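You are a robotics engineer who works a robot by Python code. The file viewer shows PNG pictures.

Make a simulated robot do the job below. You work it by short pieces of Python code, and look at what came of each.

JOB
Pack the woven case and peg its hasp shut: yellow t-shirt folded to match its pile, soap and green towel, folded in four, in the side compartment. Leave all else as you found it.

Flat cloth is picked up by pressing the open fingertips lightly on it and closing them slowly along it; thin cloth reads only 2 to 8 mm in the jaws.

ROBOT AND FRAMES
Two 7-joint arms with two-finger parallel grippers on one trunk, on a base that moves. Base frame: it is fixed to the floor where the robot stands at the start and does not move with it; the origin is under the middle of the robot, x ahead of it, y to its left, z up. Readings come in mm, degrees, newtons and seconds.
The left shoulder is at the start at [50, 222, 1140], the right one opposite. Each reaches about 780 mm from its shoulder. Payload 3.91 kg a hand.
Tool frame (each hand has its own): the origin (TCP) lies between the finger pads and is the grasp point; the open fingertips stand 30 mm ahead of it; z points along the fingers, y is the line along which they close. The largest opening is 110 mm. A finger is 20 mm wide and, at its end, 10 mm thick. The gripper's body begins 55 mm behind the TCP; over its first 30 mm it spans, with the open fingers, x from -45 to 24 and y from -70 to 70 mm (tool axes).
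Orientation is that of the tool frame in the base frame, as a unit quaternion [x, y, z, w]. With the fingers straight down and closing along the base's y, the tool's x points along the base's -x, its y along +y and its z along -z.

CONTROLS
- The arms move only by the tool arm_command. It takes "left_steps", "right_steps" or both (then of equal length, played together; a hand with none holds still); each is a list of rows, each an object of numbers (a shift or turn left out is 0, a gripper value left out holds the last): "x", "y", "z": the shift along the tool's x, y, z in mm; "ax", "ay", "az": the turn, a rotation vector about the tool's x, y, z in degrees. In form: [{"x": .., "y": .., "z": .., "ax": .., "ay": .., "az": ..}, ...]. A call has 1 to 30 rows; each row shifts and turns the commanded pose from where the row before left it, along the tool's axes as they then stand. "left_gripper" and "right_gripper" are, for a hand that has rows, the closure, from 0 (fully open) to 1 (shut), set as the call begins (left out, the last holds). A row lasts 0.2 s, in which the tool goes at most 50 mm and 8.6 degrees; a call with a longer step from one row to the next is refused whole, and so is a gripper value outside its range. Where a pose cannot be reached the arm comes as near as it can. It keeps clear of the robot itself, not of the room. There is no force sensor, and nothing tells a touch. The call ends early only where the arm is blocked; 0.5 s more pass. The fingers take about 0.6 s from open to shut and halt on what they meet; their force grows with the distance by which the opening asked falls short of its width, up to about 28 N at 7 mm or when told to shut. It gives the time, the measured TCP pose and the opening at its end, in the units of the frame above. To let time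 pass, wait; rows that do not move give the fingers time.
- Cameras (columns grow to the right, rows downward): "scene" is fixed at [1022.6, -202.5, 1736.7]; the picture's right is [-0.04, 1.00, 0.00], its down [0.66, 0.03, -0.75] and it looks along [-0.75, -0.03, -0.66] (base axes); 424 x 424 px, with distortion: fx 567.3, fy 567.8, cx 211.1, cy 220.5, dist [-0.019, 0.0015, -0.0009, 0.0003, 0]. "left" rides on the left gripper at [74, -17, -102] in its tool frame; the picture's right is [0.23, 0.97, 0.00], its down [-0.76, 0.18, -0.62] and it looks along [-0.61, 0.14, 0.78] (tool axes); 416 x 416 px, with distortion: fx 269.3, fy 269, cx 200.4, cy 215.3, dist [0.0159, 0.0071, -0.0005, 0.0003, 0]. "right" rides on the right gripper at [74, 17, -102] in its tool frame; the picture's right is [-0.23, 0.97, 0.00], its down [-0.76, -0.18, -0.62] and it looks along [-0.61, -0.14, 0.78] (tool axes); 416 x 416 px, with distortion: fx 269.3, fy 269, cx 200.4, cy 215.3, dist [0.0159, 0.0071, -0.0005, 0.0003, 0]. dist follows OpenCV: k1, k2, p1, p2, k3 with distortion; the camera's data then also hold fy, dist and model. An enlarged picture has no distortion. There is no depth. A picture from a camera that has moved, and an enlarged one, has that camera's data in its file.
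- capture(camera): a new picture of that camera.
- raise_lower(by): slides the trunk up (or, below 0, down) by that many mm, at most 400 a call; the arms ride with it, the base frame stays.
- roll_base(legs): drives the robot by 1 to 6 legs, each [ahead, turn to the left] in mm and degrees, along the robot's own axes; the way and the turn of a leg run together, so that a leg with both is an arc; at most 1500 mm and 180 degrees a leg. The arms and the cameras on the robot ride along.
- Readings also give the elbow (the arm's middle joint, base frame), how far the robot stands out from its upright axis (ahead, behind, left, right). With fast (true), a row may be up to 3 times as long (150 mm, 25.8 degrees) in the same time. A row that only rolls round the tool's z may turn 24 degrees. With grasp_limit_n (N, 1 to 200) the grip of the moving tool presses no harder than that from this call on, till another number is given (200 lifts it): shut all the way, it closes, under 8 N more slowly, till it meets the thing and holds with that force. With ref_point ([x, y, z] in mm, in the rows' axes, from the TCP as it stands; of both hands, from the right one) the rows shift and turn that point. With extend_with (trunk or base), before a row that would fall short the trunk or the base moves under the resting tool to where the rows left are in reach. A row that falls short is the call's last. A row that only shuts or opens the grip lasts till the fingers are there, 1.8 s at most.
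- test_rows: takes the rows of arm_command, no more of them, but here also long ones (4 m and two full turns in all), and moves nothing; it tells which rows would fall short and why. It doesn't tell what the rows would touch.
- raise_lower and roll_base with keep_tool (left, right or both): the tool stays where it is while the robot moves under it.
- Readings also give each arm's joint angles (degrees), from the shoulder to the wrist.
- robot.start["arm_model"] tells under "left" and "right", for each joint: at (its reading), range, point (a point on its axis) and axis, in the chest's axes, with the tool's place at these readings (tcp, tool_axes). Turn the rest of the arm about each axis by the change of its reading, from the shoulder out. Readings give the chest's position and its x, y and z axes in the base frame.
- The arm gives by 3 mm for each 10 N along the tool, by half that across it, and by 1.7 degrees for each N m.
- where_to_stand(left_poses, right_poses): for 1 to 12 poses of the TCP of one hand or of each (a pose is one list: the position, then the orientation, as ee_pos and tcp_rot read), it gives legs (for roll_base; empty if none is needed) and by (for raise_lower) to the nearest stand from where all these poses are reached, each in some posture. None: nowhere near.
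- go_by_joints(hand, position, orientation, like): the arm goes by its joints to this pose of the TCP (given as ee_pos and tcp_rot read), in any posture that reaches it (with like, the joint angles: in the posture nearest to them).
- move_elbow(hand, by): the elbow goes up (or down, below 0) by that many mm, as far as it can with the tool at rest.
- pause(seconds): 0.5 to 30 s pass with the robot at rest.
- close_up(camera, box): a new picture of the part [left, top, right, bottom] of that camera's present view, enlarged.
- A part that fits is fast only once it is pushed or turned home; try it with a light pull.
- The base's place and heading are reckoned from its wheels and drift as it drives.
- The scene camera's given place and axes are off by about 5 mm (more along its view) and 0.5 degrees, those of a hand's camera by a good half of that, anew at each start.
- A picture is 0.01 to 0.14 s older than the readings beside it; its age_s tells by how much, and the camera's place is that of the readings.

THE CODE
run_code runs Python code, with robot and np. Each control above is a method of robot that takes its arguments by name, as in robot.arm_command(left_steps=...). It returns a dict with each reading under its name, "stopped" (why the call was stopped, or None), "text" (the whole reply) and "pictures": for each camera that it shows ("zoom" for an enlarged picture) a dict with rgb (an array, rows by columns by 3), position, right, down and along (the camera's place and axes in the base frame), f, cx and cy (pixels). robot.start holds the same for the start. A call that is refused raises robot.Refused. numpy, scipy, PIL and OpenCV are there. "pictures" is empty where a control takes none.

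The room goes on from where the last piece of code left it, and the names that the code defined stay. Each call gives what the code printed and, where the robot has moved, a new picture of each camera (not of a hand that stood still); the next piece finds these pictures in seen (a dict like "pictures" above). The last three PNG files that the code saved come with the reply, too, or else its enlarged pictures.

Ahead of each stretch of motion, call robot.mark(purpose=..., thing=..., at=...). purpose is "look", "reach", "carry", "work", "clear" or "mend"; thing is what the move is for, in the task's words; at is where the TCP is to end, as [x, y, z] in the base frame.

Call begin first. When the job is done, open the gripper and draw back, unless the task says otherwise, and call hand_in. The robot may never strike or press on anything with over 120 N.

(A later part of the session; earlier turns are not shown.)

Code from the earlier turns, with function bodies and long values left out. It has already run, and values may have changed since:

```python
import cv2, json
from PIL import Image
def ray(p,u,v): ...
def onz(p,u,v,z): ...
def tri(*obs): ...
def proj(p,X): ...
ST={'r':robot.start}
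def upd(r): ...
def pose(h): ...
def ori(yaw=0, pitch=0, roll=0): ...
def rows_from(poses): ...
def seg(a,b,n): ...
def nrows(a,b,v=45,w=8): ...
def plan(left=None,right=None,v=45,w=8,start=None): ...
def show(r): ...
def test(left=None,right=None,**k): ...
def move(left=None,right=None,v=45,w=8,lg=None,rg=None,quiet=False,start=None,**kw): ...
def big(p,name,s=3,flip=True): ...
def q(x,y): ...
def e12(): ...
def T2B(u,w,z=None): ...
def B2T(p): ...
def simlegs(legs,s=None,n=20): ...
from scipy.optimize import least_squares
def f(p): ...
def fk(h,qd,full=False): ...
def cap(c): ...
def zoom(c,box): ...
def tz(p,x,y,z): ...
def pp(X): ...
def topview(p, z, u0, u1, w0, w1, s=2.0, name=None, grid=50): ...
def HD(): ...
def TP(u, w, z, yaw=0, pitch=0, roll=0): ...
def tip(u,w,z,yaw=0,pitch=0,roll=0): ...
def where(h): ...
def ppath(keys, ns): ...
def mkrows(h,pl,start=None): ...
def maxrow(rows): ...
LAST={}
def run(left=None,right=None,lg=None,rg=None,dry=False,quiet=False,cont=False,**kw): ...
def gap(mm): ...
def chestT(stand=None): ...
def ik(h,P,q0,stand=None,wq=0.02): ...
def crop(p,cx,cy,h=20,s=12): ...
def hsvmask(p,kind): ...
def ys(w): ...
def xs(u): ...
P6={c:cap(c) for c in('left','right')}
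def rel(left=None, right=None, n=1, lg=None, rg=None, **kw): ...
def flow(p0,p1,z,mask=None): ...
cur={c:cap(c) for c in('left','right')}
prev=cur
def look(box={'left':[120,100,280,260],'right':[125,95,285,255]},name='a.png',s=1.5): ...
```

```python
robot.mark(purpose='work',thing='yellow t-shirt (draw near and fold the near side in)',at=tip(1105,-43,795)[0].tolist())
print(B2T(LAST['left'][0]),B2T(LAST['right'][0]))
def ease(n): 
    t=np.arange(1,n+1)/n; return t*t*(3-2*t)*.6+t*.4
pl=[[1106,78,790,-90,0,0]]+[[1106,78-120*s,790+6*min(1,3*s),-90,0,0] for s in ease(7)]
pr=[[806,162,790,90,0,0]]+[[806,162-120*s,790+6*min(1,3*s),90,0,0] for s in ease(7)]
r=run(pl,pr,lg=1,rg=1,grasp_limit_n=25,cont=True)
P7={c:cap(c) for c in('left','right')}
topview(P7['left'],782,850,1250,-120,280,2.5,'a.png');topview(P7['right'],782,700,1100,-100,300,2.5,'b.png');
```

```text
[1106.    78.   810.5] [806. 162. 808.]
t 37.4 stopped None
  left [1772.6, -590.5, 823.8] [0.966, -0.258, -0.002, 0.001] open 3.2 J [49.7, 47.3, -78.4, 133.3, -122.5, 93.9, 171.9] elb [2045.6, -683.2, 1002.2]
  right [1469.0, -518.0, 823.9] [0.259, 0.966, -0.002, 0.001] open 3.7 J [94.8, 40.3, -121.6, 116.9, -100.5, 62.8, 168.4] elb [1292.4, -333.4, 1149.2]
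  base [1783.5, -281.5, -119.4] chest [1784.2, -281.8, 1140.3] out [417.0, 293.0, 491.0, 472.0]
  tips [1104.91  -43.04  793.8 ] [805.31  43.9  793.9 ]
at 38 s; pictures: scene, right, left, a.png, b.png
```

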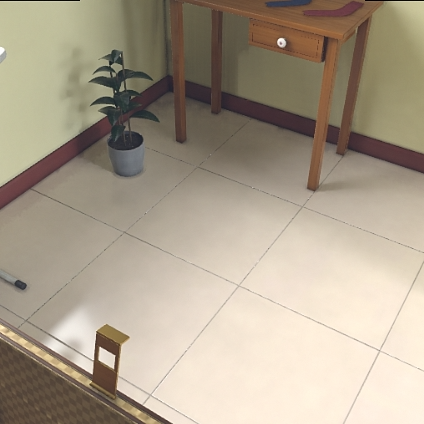

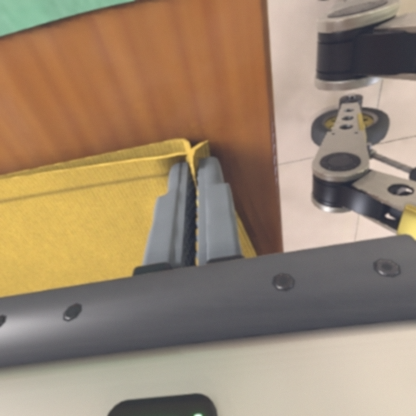

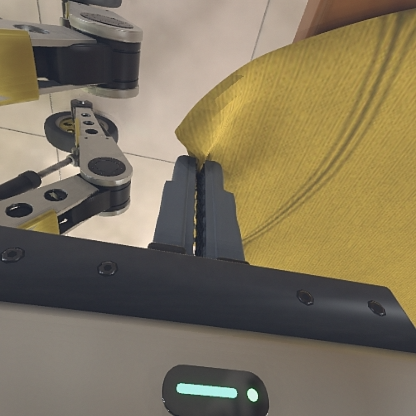

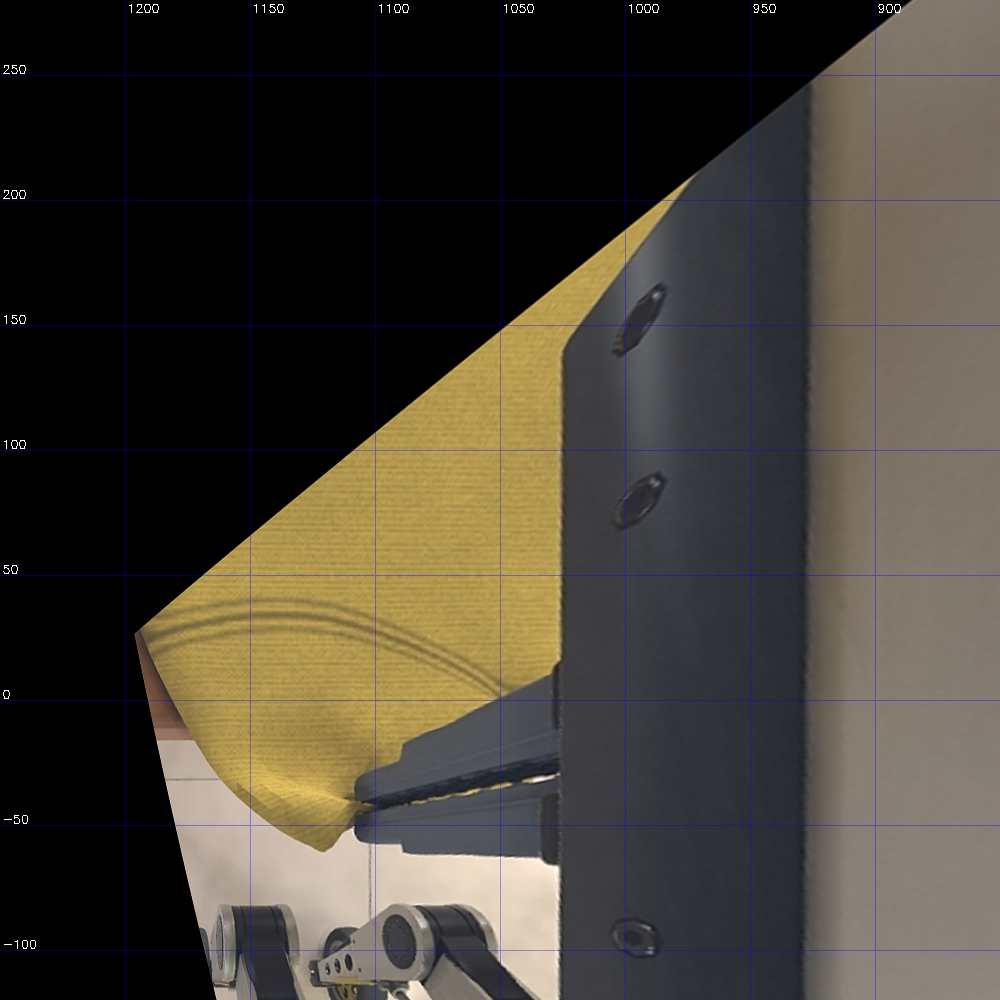

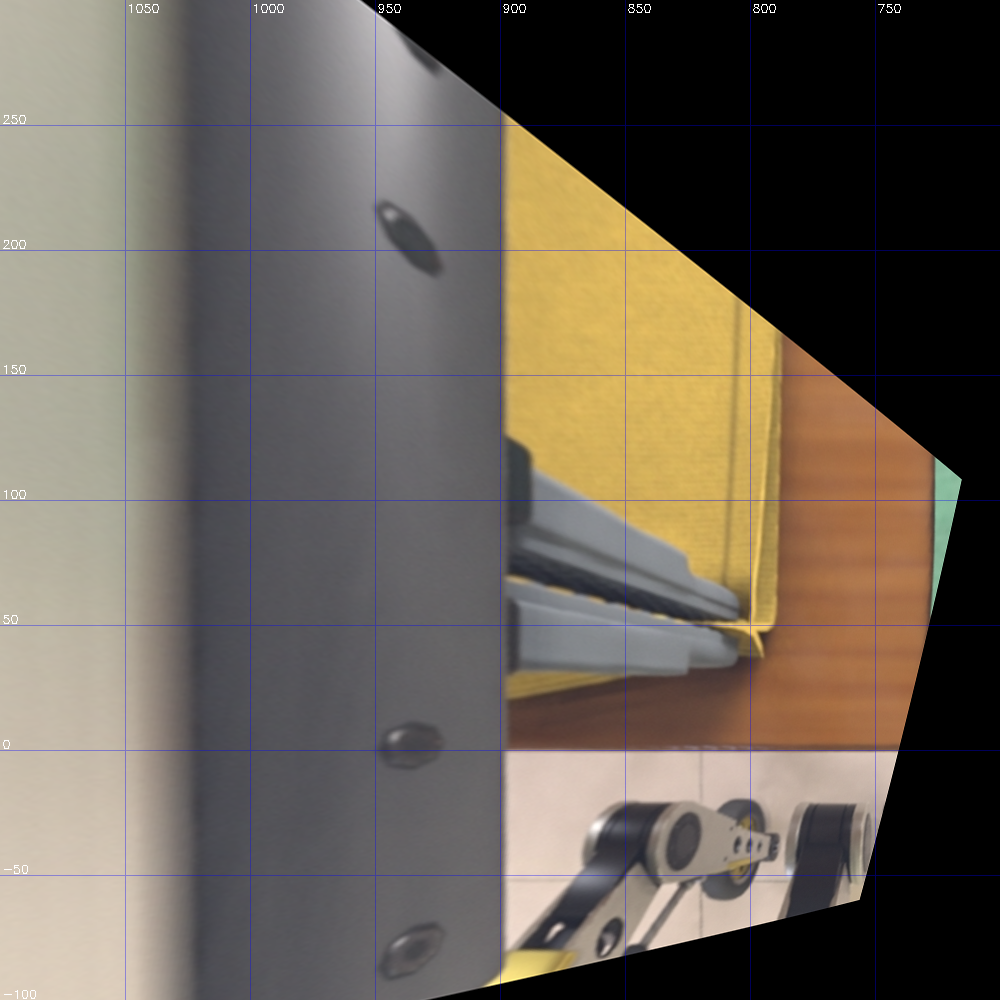

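```python
def arc(u0,u1,w0,w1,z0,z1,h,yaw0,yaw1,p0,p1,n):
    out=[]
    for t in np.arange(1,n+1)/n:
        s=(1-np.cos(np.pi*t))/2
        out.append([u0+(u1-u0)*s,w0+(w1-w0)*s,z0+(z1-z0)*s+h*np.sin(np.pi*t),yaw0+(yaw1-yaw0)*t,p0+(p1-p0)*t,0])
    return out
pl=arc(1106,1106,-42,188,796,801,88,-90,-90,0,-25,14)
pr=arc(806,806,42,106,796,801,22,90,90,0,-25,14)
run(pl,pr,dry=True)
```

```text
{'left': (14, (np.float64(26.6), np.float64(2.0))), 'right': (14, (np.float64(8.1), np.float64(2.0)))}
every row is in reach
at 38 s; pictures: scene
```

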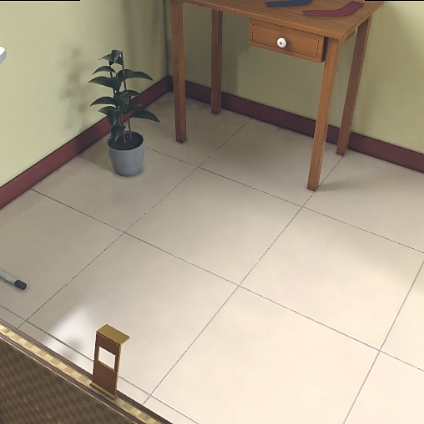

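```python
robot.mark(purpose='work',thing='yellow t-shirt (fold the near side in)',at=tip(*pl[-1])[0].tolist())
r=run(pl,pr,cont=True)
P8={c:cap(c) for c in('left','right')}
topview(P8['left'],788,900,1250,-20,330,2.8,'a.png');topview(P8['right'],788,700,1000,-20,280,3,'b.png');
```

```text
t 40.7 stopped None
  left [1654.0, -801.6, 826.3] [0.945, -0.248, 0.053, -0.208] open 3.1 J [73.3, 10.3, -83.5, 36.7, -91.4, 100.9, 117.0] elb [1840.6, -699.3, 1059.8]
  right [1432.3, -585.0, 828.0] [0.251, 0.944, 0.209, 0.056] open 3.7 J [87.0, 25.8, -113.5, 73.6, -67.1, 83.2, 132.2] elb [1330.2, -396.6, 1119.1]
  base [1783.5, -281.5, -119.4] chest [1783.9, -281.5, 1140.7] out [651.0, 293.0, 319.0, 408.0]
  tips [1106.03  186.43  799.06] [806.47 107.51 800.81]
at 41 s; pictures: scene, right, left, a.png, b.png
```

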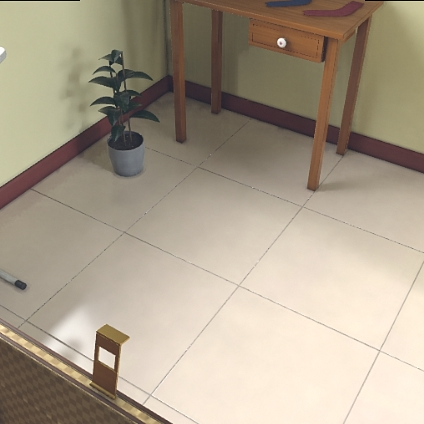

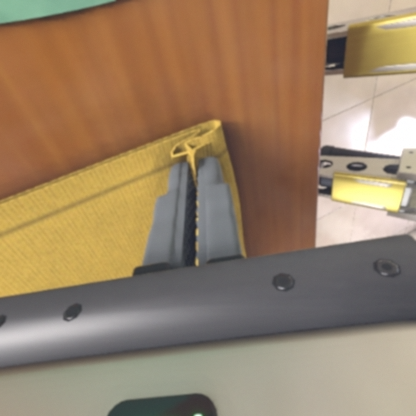

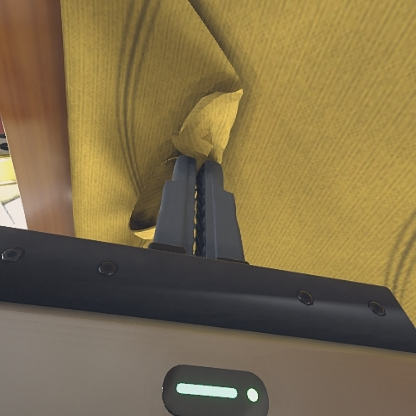

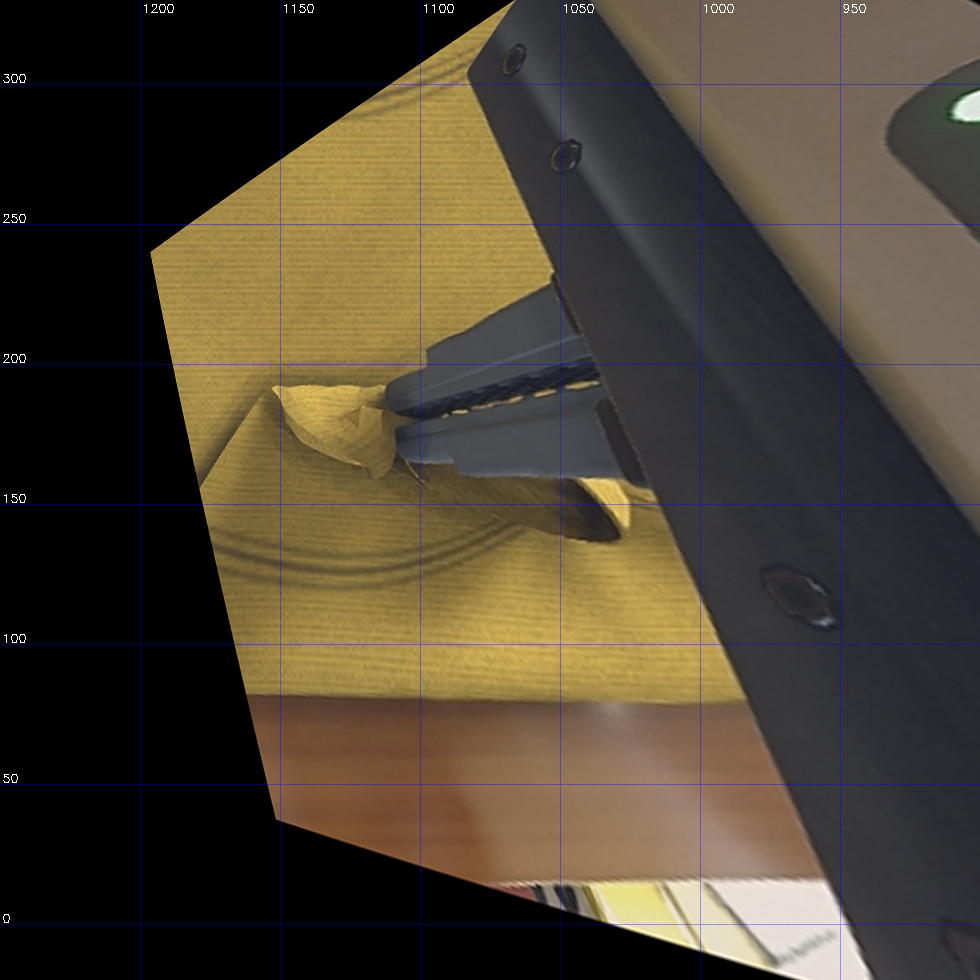

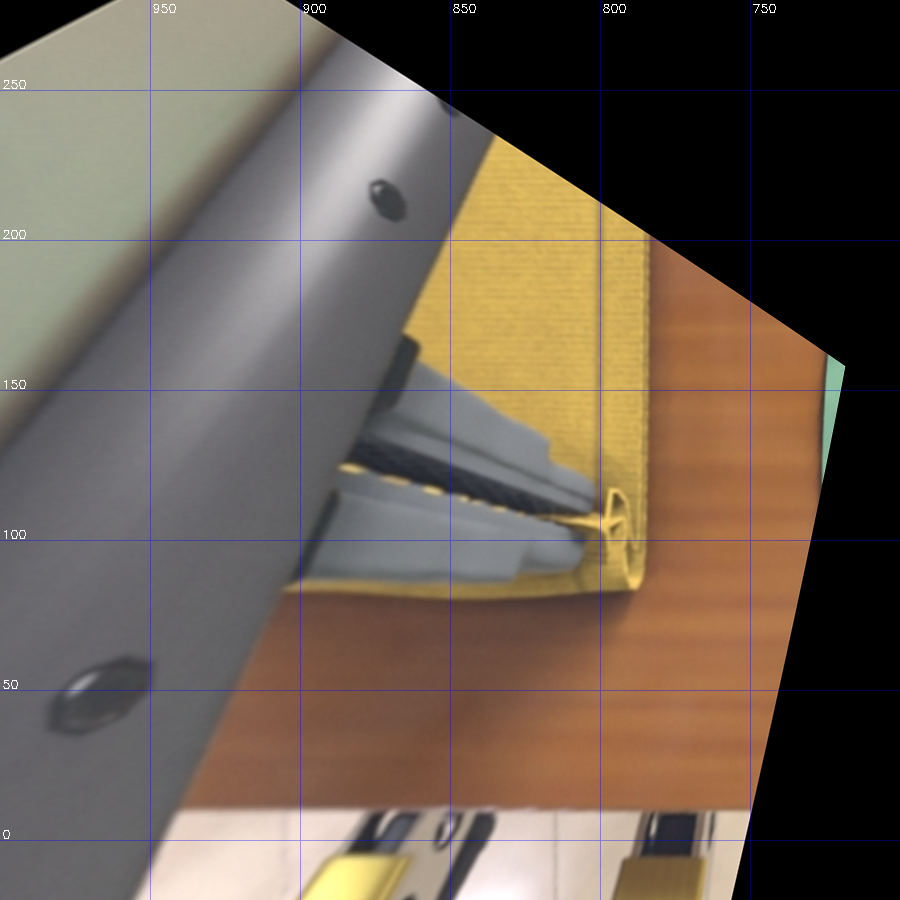

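```python
robot.mark(purpose='clear',thing='yellow t-shirt',at=tip(1106,196,806,-90,-25)[0].tolist())
rel([0,8,5],[0,8,5],n=3,lg=gap(36),rg=gap(36))
look();
```

```text
t 41.8 None tips [1104.99  194.78  805.04] [805.24 115.41 805.89] open 36.0 35.8
at 42 s; pictures: scene, right, left, a.png
```

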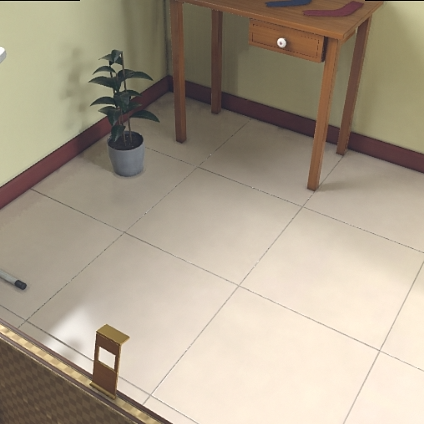

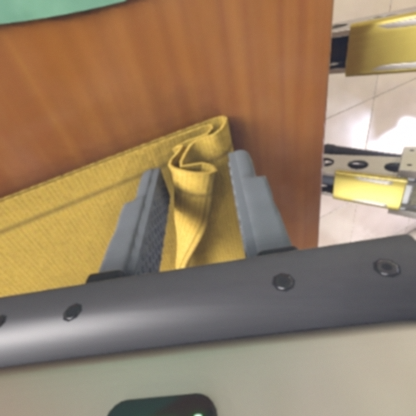

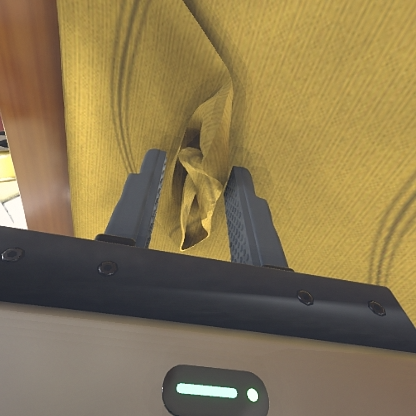

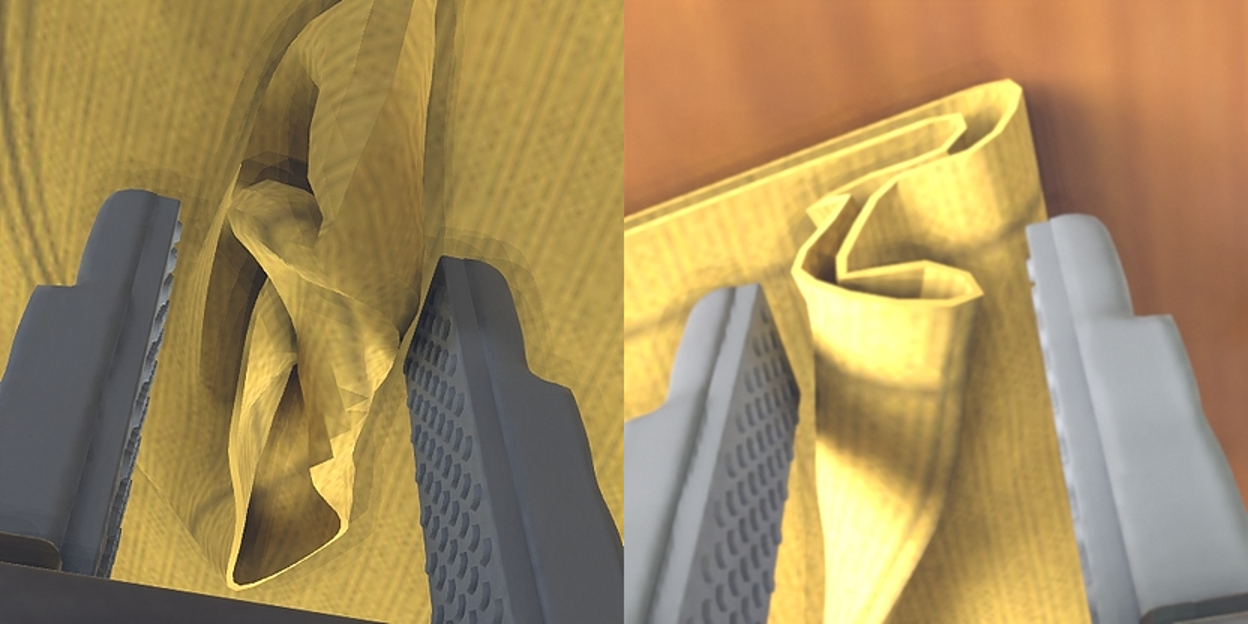

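```python
robot.mark(purpose='work',thing='yellow t-shirt (smooth the folded side)',at=tip(1100,270,803,-90,10)[0].tolist())
pl=ppath([[1106,196,806,-90,-25,0],[1104,212,804,-90,-5,0],[1100,270,801,-90,8,0]],[3,5])
pr=ppath([[806,114,806,90,-25,0],[806,128,804,90,-5,0],[806,178,801,90,8,0]],[3,5])
r=run(pl,pr,cont=True)
look({'left':[20,40,260,280],'right':[130,40,370,280]});
```

```text
t 44.2 stopped None
  left [1615.2, -857.6, 829.8] [0.965, -0.254, -0.02, 0.07] open 36.0 J [74.1, 20.6, -85.2, 60.5, -108.0, 75.6, 131.5] elb [1889.2, -716.8, 1061.1]
  right [1404.3, -632.7, 830.1] [0.256, 0.964, -0.067, -0.019] open 35.8 J [94.5, 31.5, -119.5, 91.4, -94.4, 58.8, 151.9] elb [1311.8, -373.0, 1148.1]
  base [1783.5, -281.5, -119.4] chest [1783.5, -281.8, 1139.4] out [630.0, 293.0, 373.0, 436.0]
  tips [1100.    271.22  800.12] [805.54 179.66 800.39]
at 44 s; pictures: scene, right, left, a.png
```

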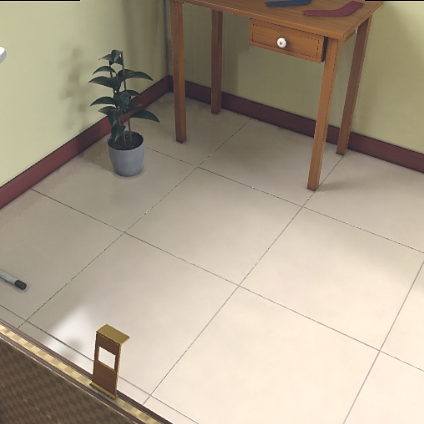

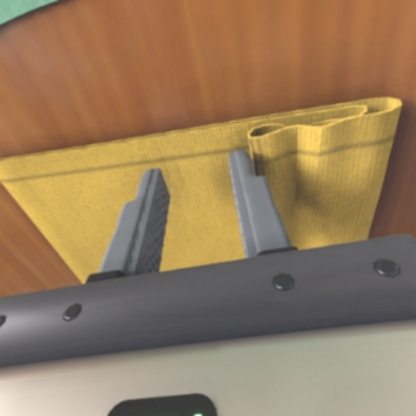

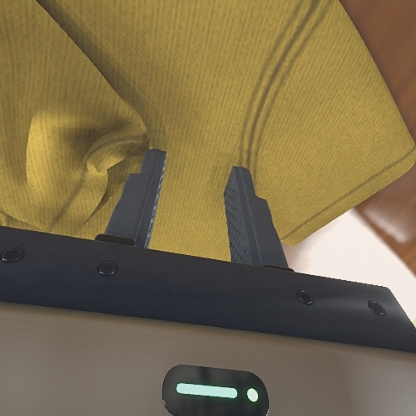

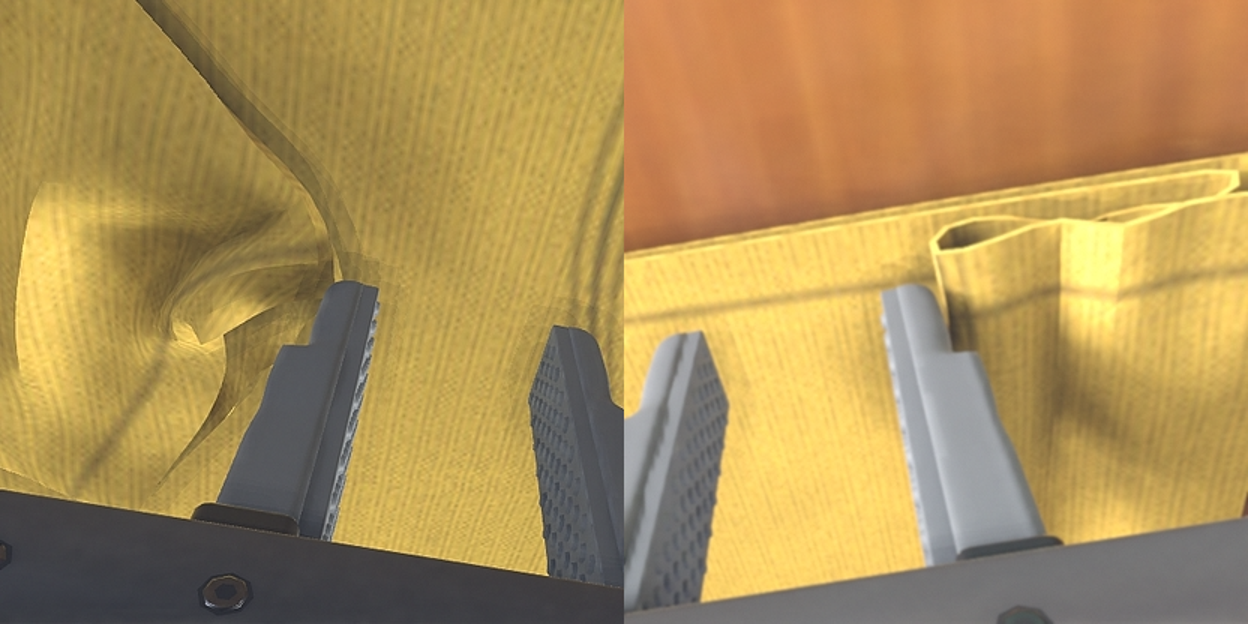

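```python
robot.mark(purpose='reach',thing='yellow t-shirt (far sleeve and hem corner)',at=tip(1105,250,950)[0].tolist())
pl=ppath([[1100,270,801,-90,8,0],[1103,265,850,-90,4,0],[1105,250,950,-90,0,0]],[2,3])
pr=ppath([[806,178,801,90,8,0],[806,175,850,90,4,0],[806,165,950,90,0,0]],[2,3])
r=run(pl,pr,cont=True)
P9={c:cap(c) for c in('left','right')}
topview(P9['left'],786,750,1280,0,480,2.2,'a.png');topview(P9['right'],786,750,1280,0,480,2.2,'b.png')
Image.fromarray(np.vstack([np.hstack([P7['left']['rgb'],P7['right']['rgb']]),np.hstack([P6['left']['rgb'],P8['right']['rgb']])])).resize((1248,1248),Image.BICUBIC).save('c.png')
```

```text
t 45.8 stopped None
  left [1627.9, -843.8, 979.5] [0.967, -0.254, -0.001, 0.004] open 36.0 J [87.9, 21.4, -79.3, 62.4, -96.6, 97.6, 130.6] elb [1890.0, -728.0, 1132.0]
  right [1407.8, -624.0, 980.3] [0.256, 0.967, 0.001, 0.0] open 35.8 J [108.0, 33.9, -109.7, 90.7, -75.0, 80.7, 143.0] elb [1312.8, -354.1, 1209.7]
  base [1783.5, -281.5, -119.4] chest [1783.4, -282.1, 1139.4] out [622.0, 293.0, 381.0, 443.0]
  tips [1104.31  248.84  949.5 ] [804.35 166.14 950.3 ]
at 46 s; pictures: scene, right, left, a.png, b.png, c.png
```

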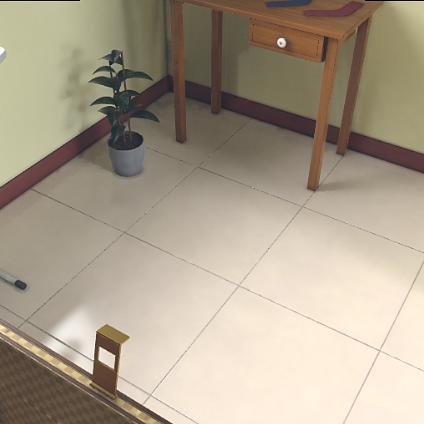

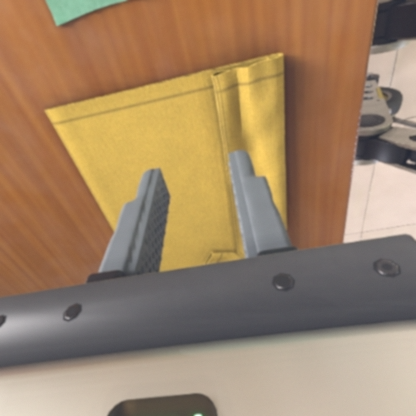

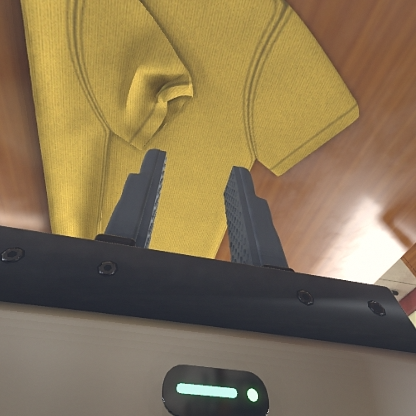

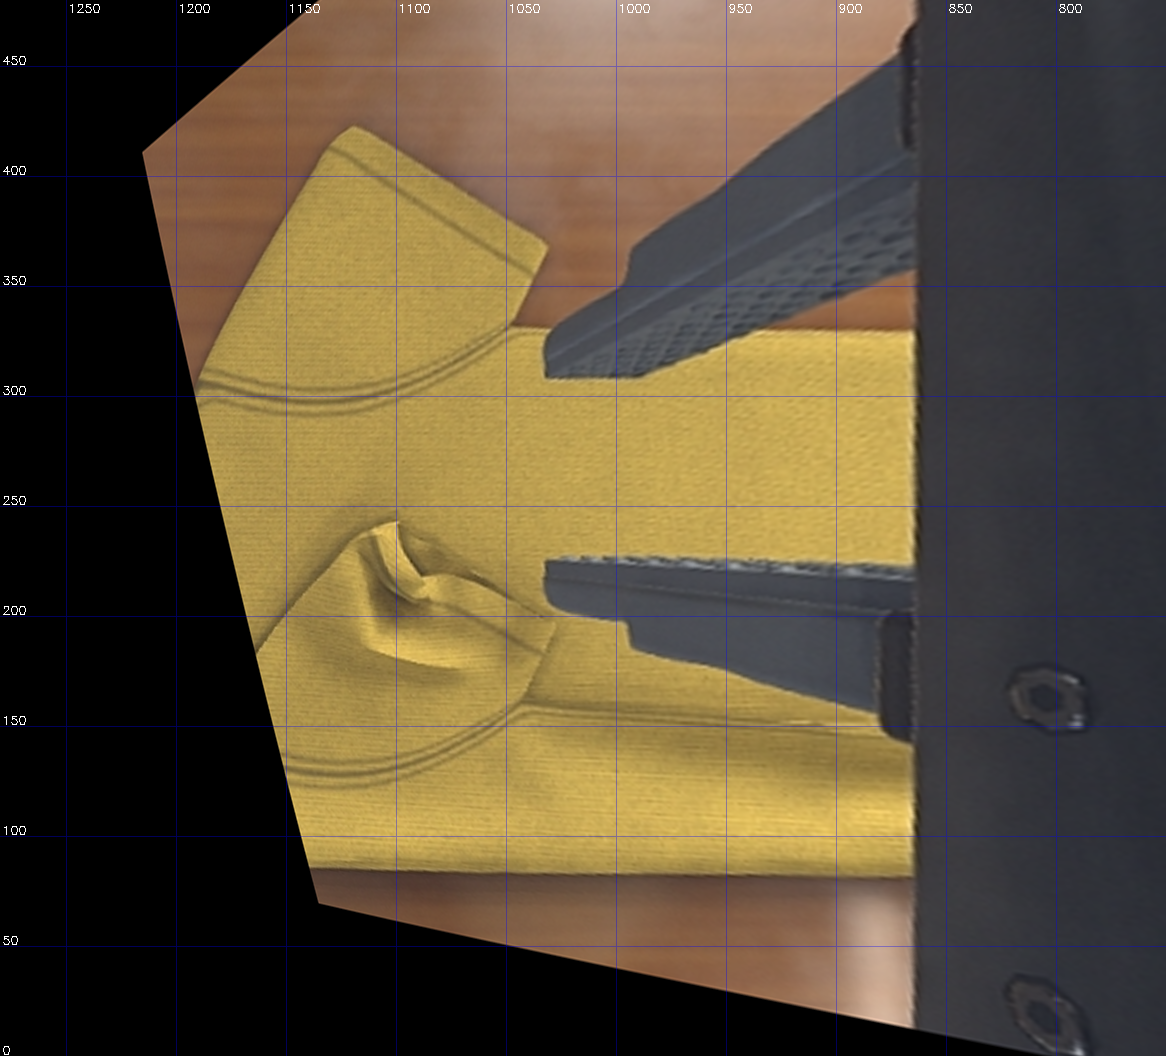

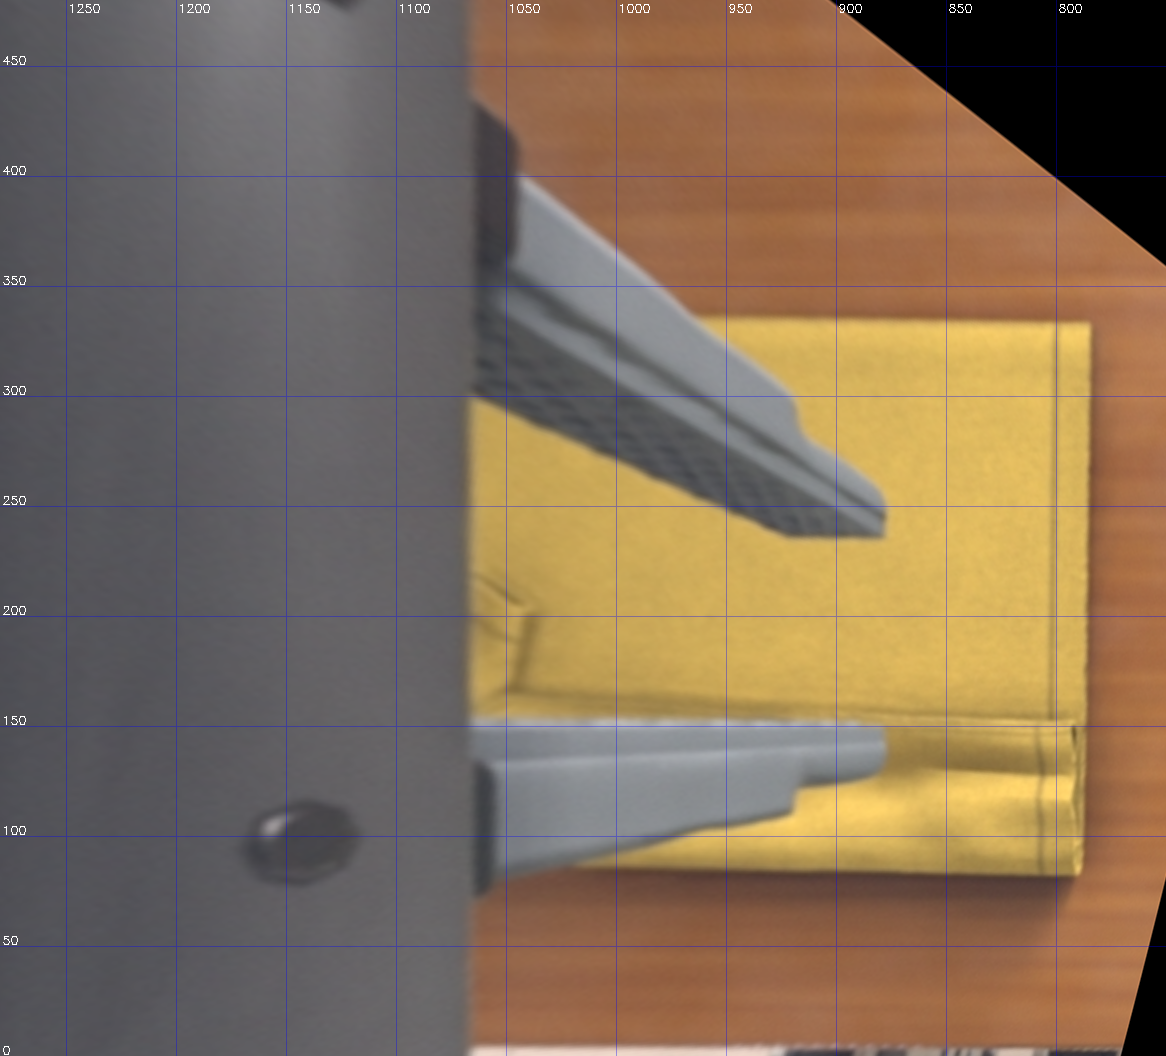

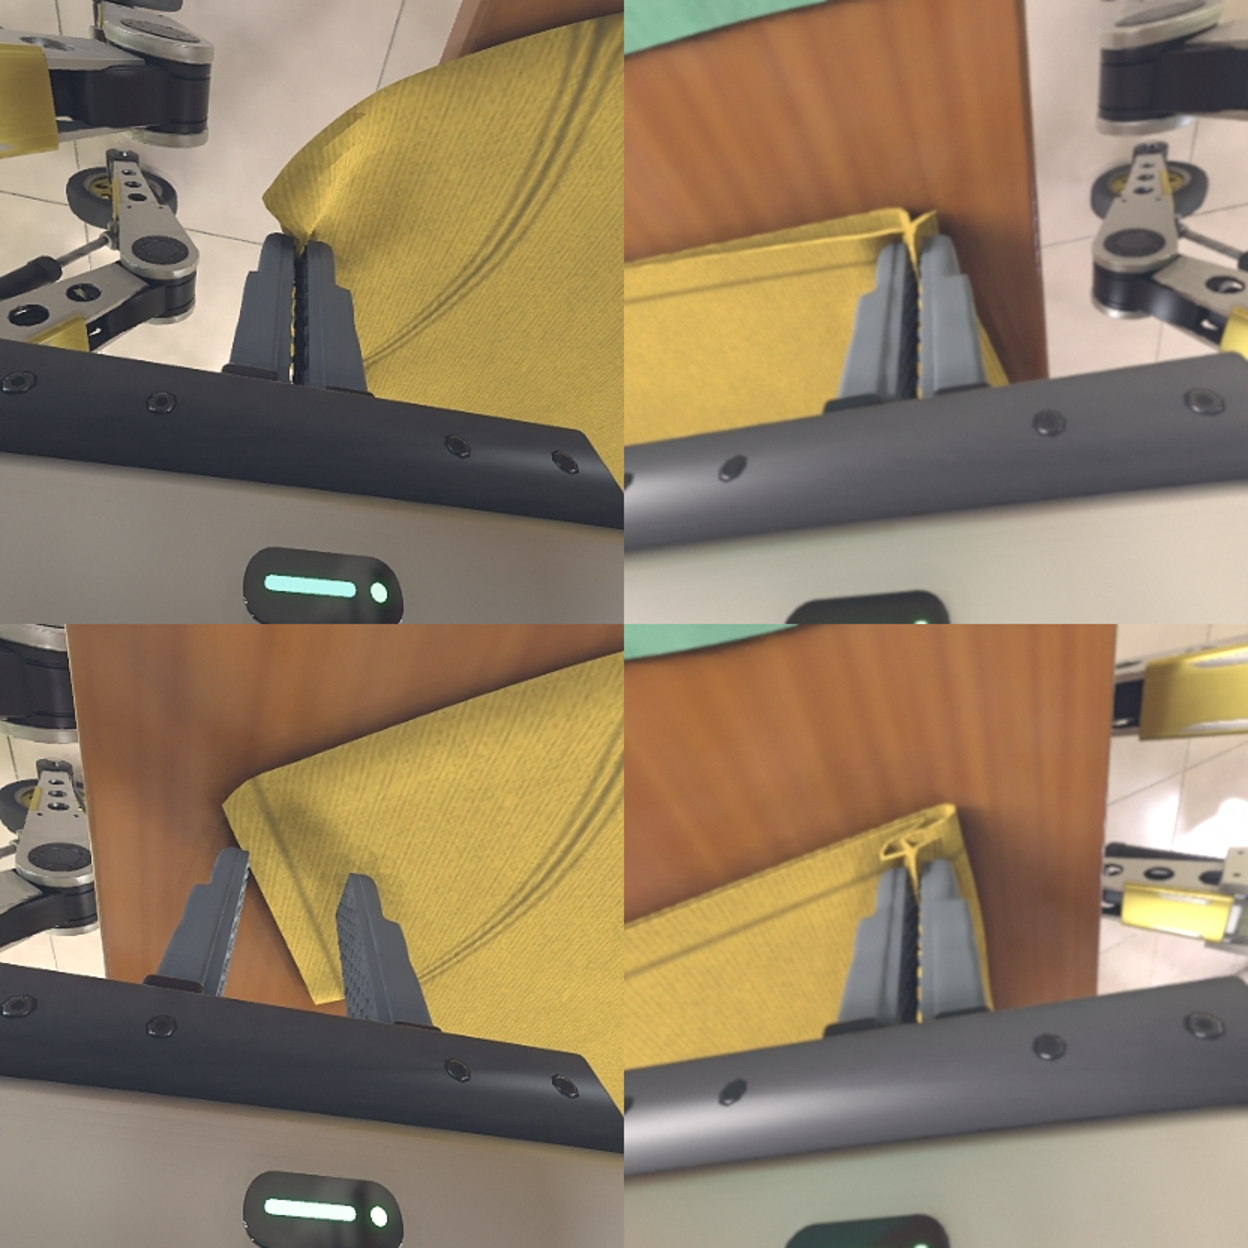

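```python
print('knee',B2T(tri((P7['left'],108,167),(P6['left'],40,156))[0]))
robot.mark(purpose='reach',thing='yellow t-shirt (far sleeve and hem corner)',at=tip(1105,398,950)[0].tolist())
r=upd(robot.roll_base(legs=[[150,0]])); show(r); print(B2T(ST['r']['robot x, y, heading'][:2]),where('left'),where('right'))
LAST={}
P10={c:cap(c) for c in('left','right')}
topview(P10['left'],784,950,1250,150,480,3,'a.png');topview(P10['right'],784,720,1020,60,400,3,'b.png');
```

```text
knee [ 889.13 -176.88  457.94]
t 47.4 stopped None
  left [1554.6, -971.8, 980.1] [0.967, -0.254, -0.001, 0.004] open 36.0 J [87.9, 21.5, -79.3, 62.5, -96.7, 97.6, 130.6] elb [1817.4, -855.6, 1131.7]
  right [1337.6, -752.7, 979.8] [0.255, 0.967, -0.001, -0.001] open 35.8 J [108.0, 33.8, -109.7, 90.8, -75.2, 80.6, 143.2] elb [1241.8, -484.6, 1210.2]
  base [1709.1, -410.0, -119.6] chest [1711.1, -409.4, 1138.6] out [622.0, 293.0, 381.0, 443.0]
[ 960.64 -168.7 ] [1103.8   396.34  950.1 ] [806.85 312.85 949.8 ]
at 47 s; pictures: scene, right, left, a.png, b.png
```

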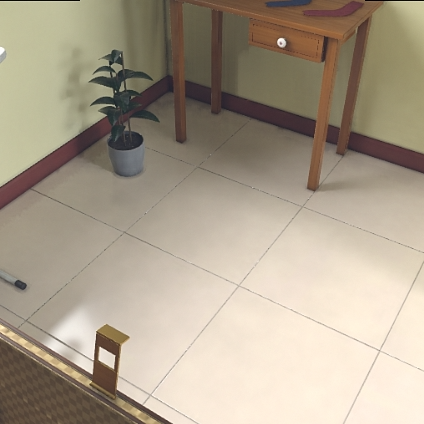

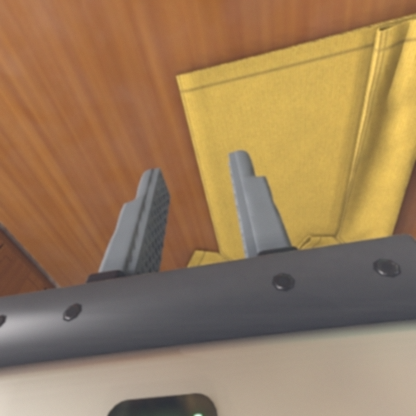

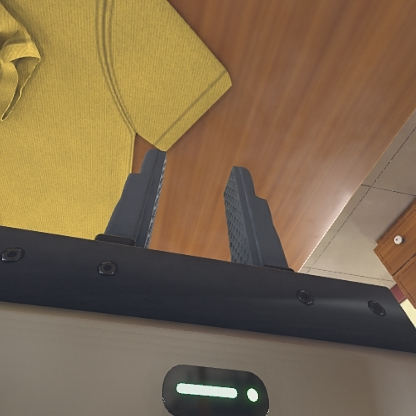

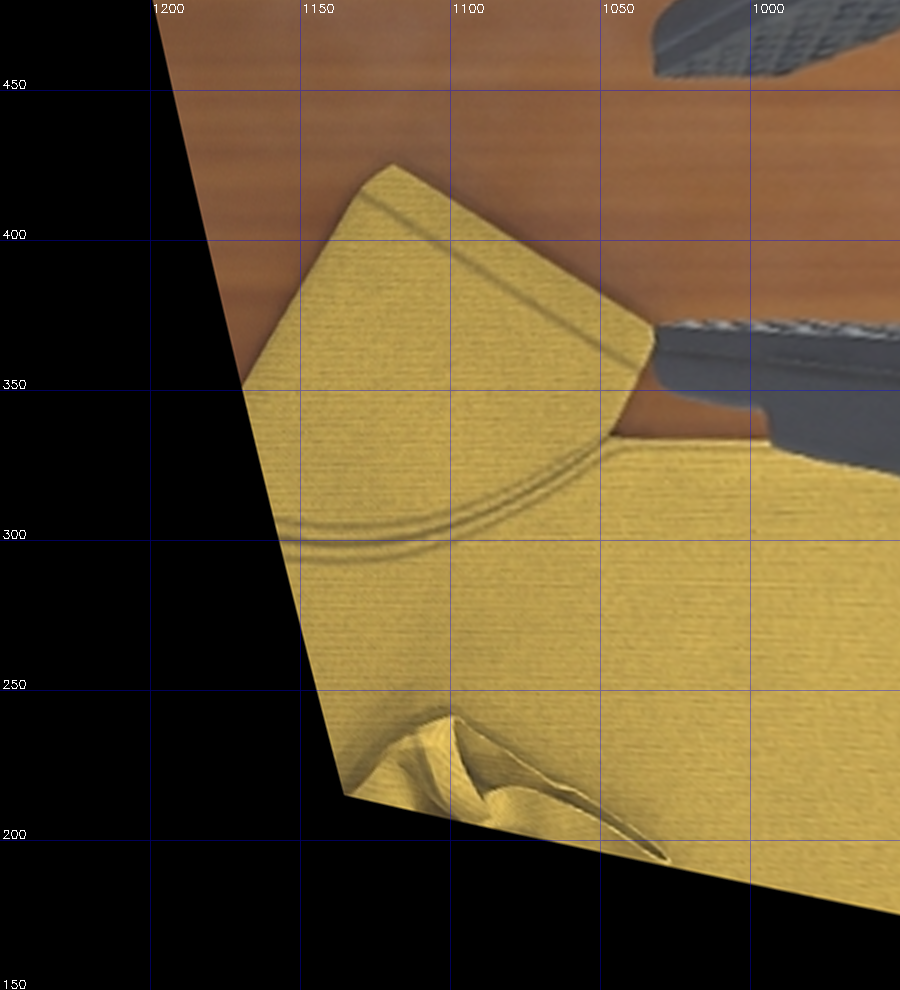

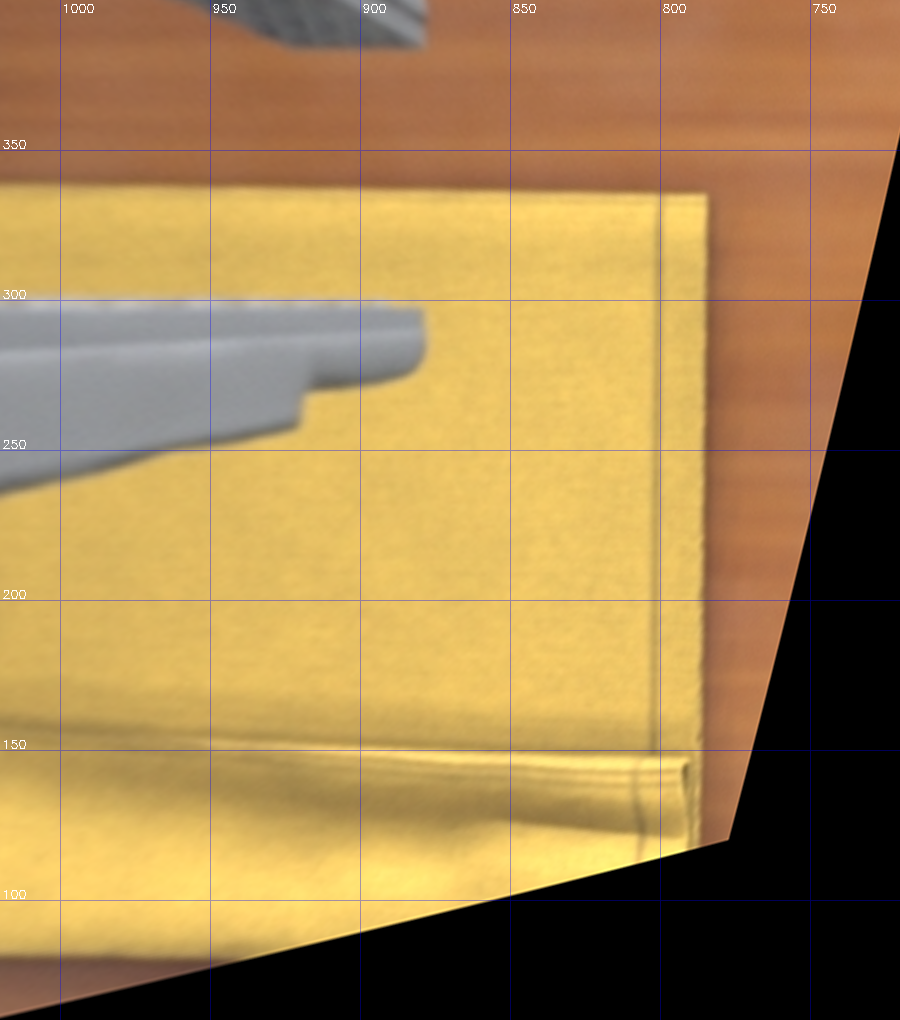

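```python
robot.mark(purpose='reach',thing='yellow t-shirt (far sleeve and hem corner)',at=tip(1099,386,781)[0].tolist())
pl=ppath([[1104,396,950,-90,0,0],[1099,386,800,-115,0,0],[1099,386,780.5,-115,0,0]],[4,3])
pr=ppath([[807,313,950,90,0,0],[800,313,800,90,0,0],[800,313,779.5,90,0,0]],[4,3])
r=run(pl,pr,lg=gap(34),rg=gap(34))
P11={c:cap(c) for c in('left','right')}
look();
```

```text
t 49.1 stopped None
  left [1555.6, -961.8, 812.2] [0.889, -0.458, 0.0, 0.0] open 34.4 J [72.8, 19.3, -85.7, 58.1, -103.1, 80.2, 104.5] elb [1811.9, -840.9, 1058.6]
  right [1328.8, -751.7, 812.8] [0.255, 0.967, -0.002, -0.002] open 34.1 J [89.6, 30.8, -116.0, 84.9, -88.1, 63.8, 143.7] elb [1241.9, -505.8, 1127.2]
  base [1708.8, -410.5, -119.6] chest [1711.3, -409.0, 1138.8] out [617.0, 293.0, 367.0, 432.0]
  tips [1099.73  386.91  782.2 ] [798.67 316.4  782.8 ]
at 49 s; pictures: scene, right, left, a.png
```

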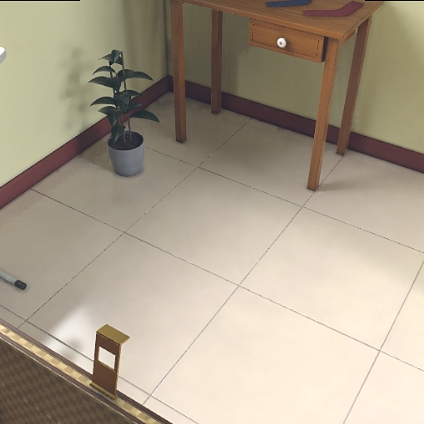

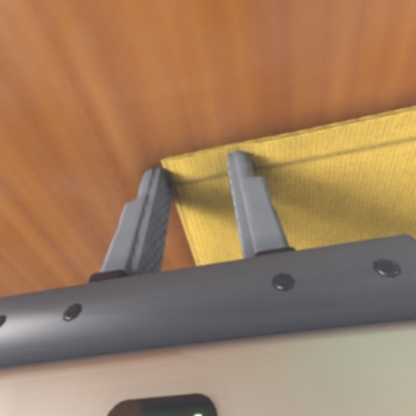

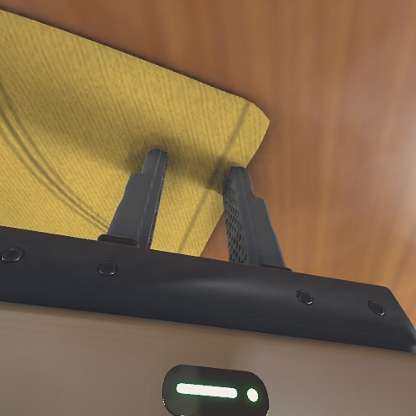

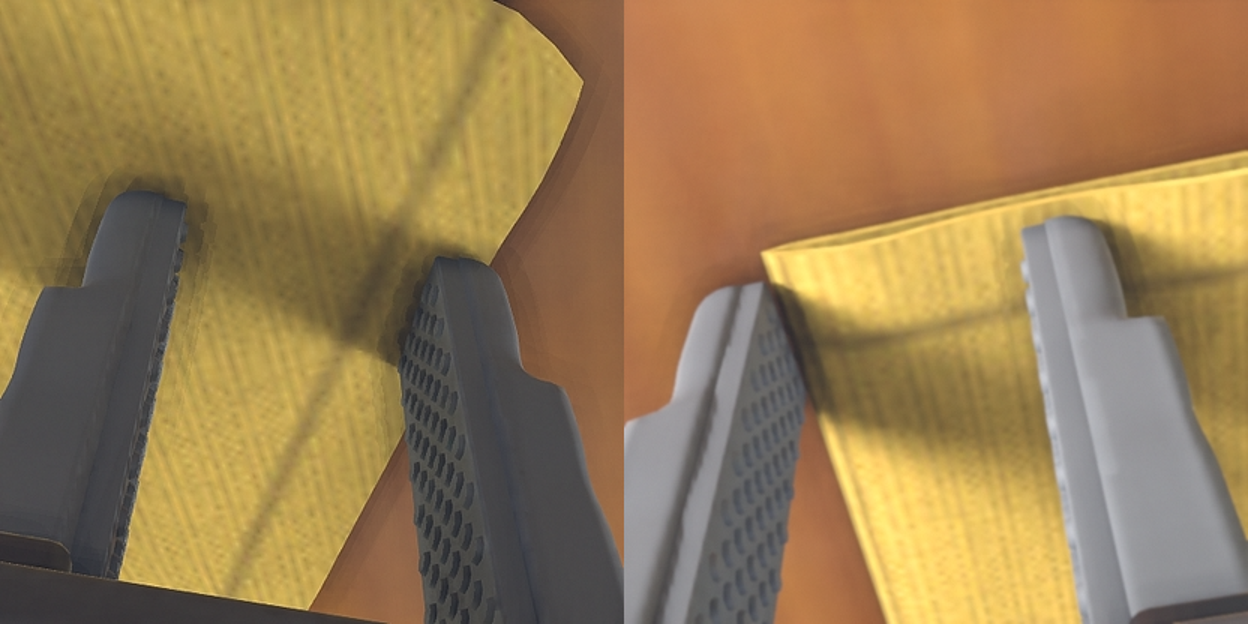

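```python
rel([0,0,-1],[0,0,0],n=2,lg=1,rg=1,grasp_limit_n=7)
P12={c:cap(c) for c in('left','right')}
look()
Image.fromarray(np.vstack([np.hstack([topview(P11['left'],784,1000,1200,250,450,3),topview(P12['left'],784,1000,1200,250,450,3)]),np.hstack([topview(P11['right'],784,750,950,180,380,3),topview(P12['right'],784,750,950,180,380,3)])])).save('b.png')
```

```text
t 51.7 None tips [1099.08  387.1   782.2 ] [799.54 316.25 782.9 ] open 4.7 6.4
at 52 s; pictures: scene, right, left, a.png, b.png
```

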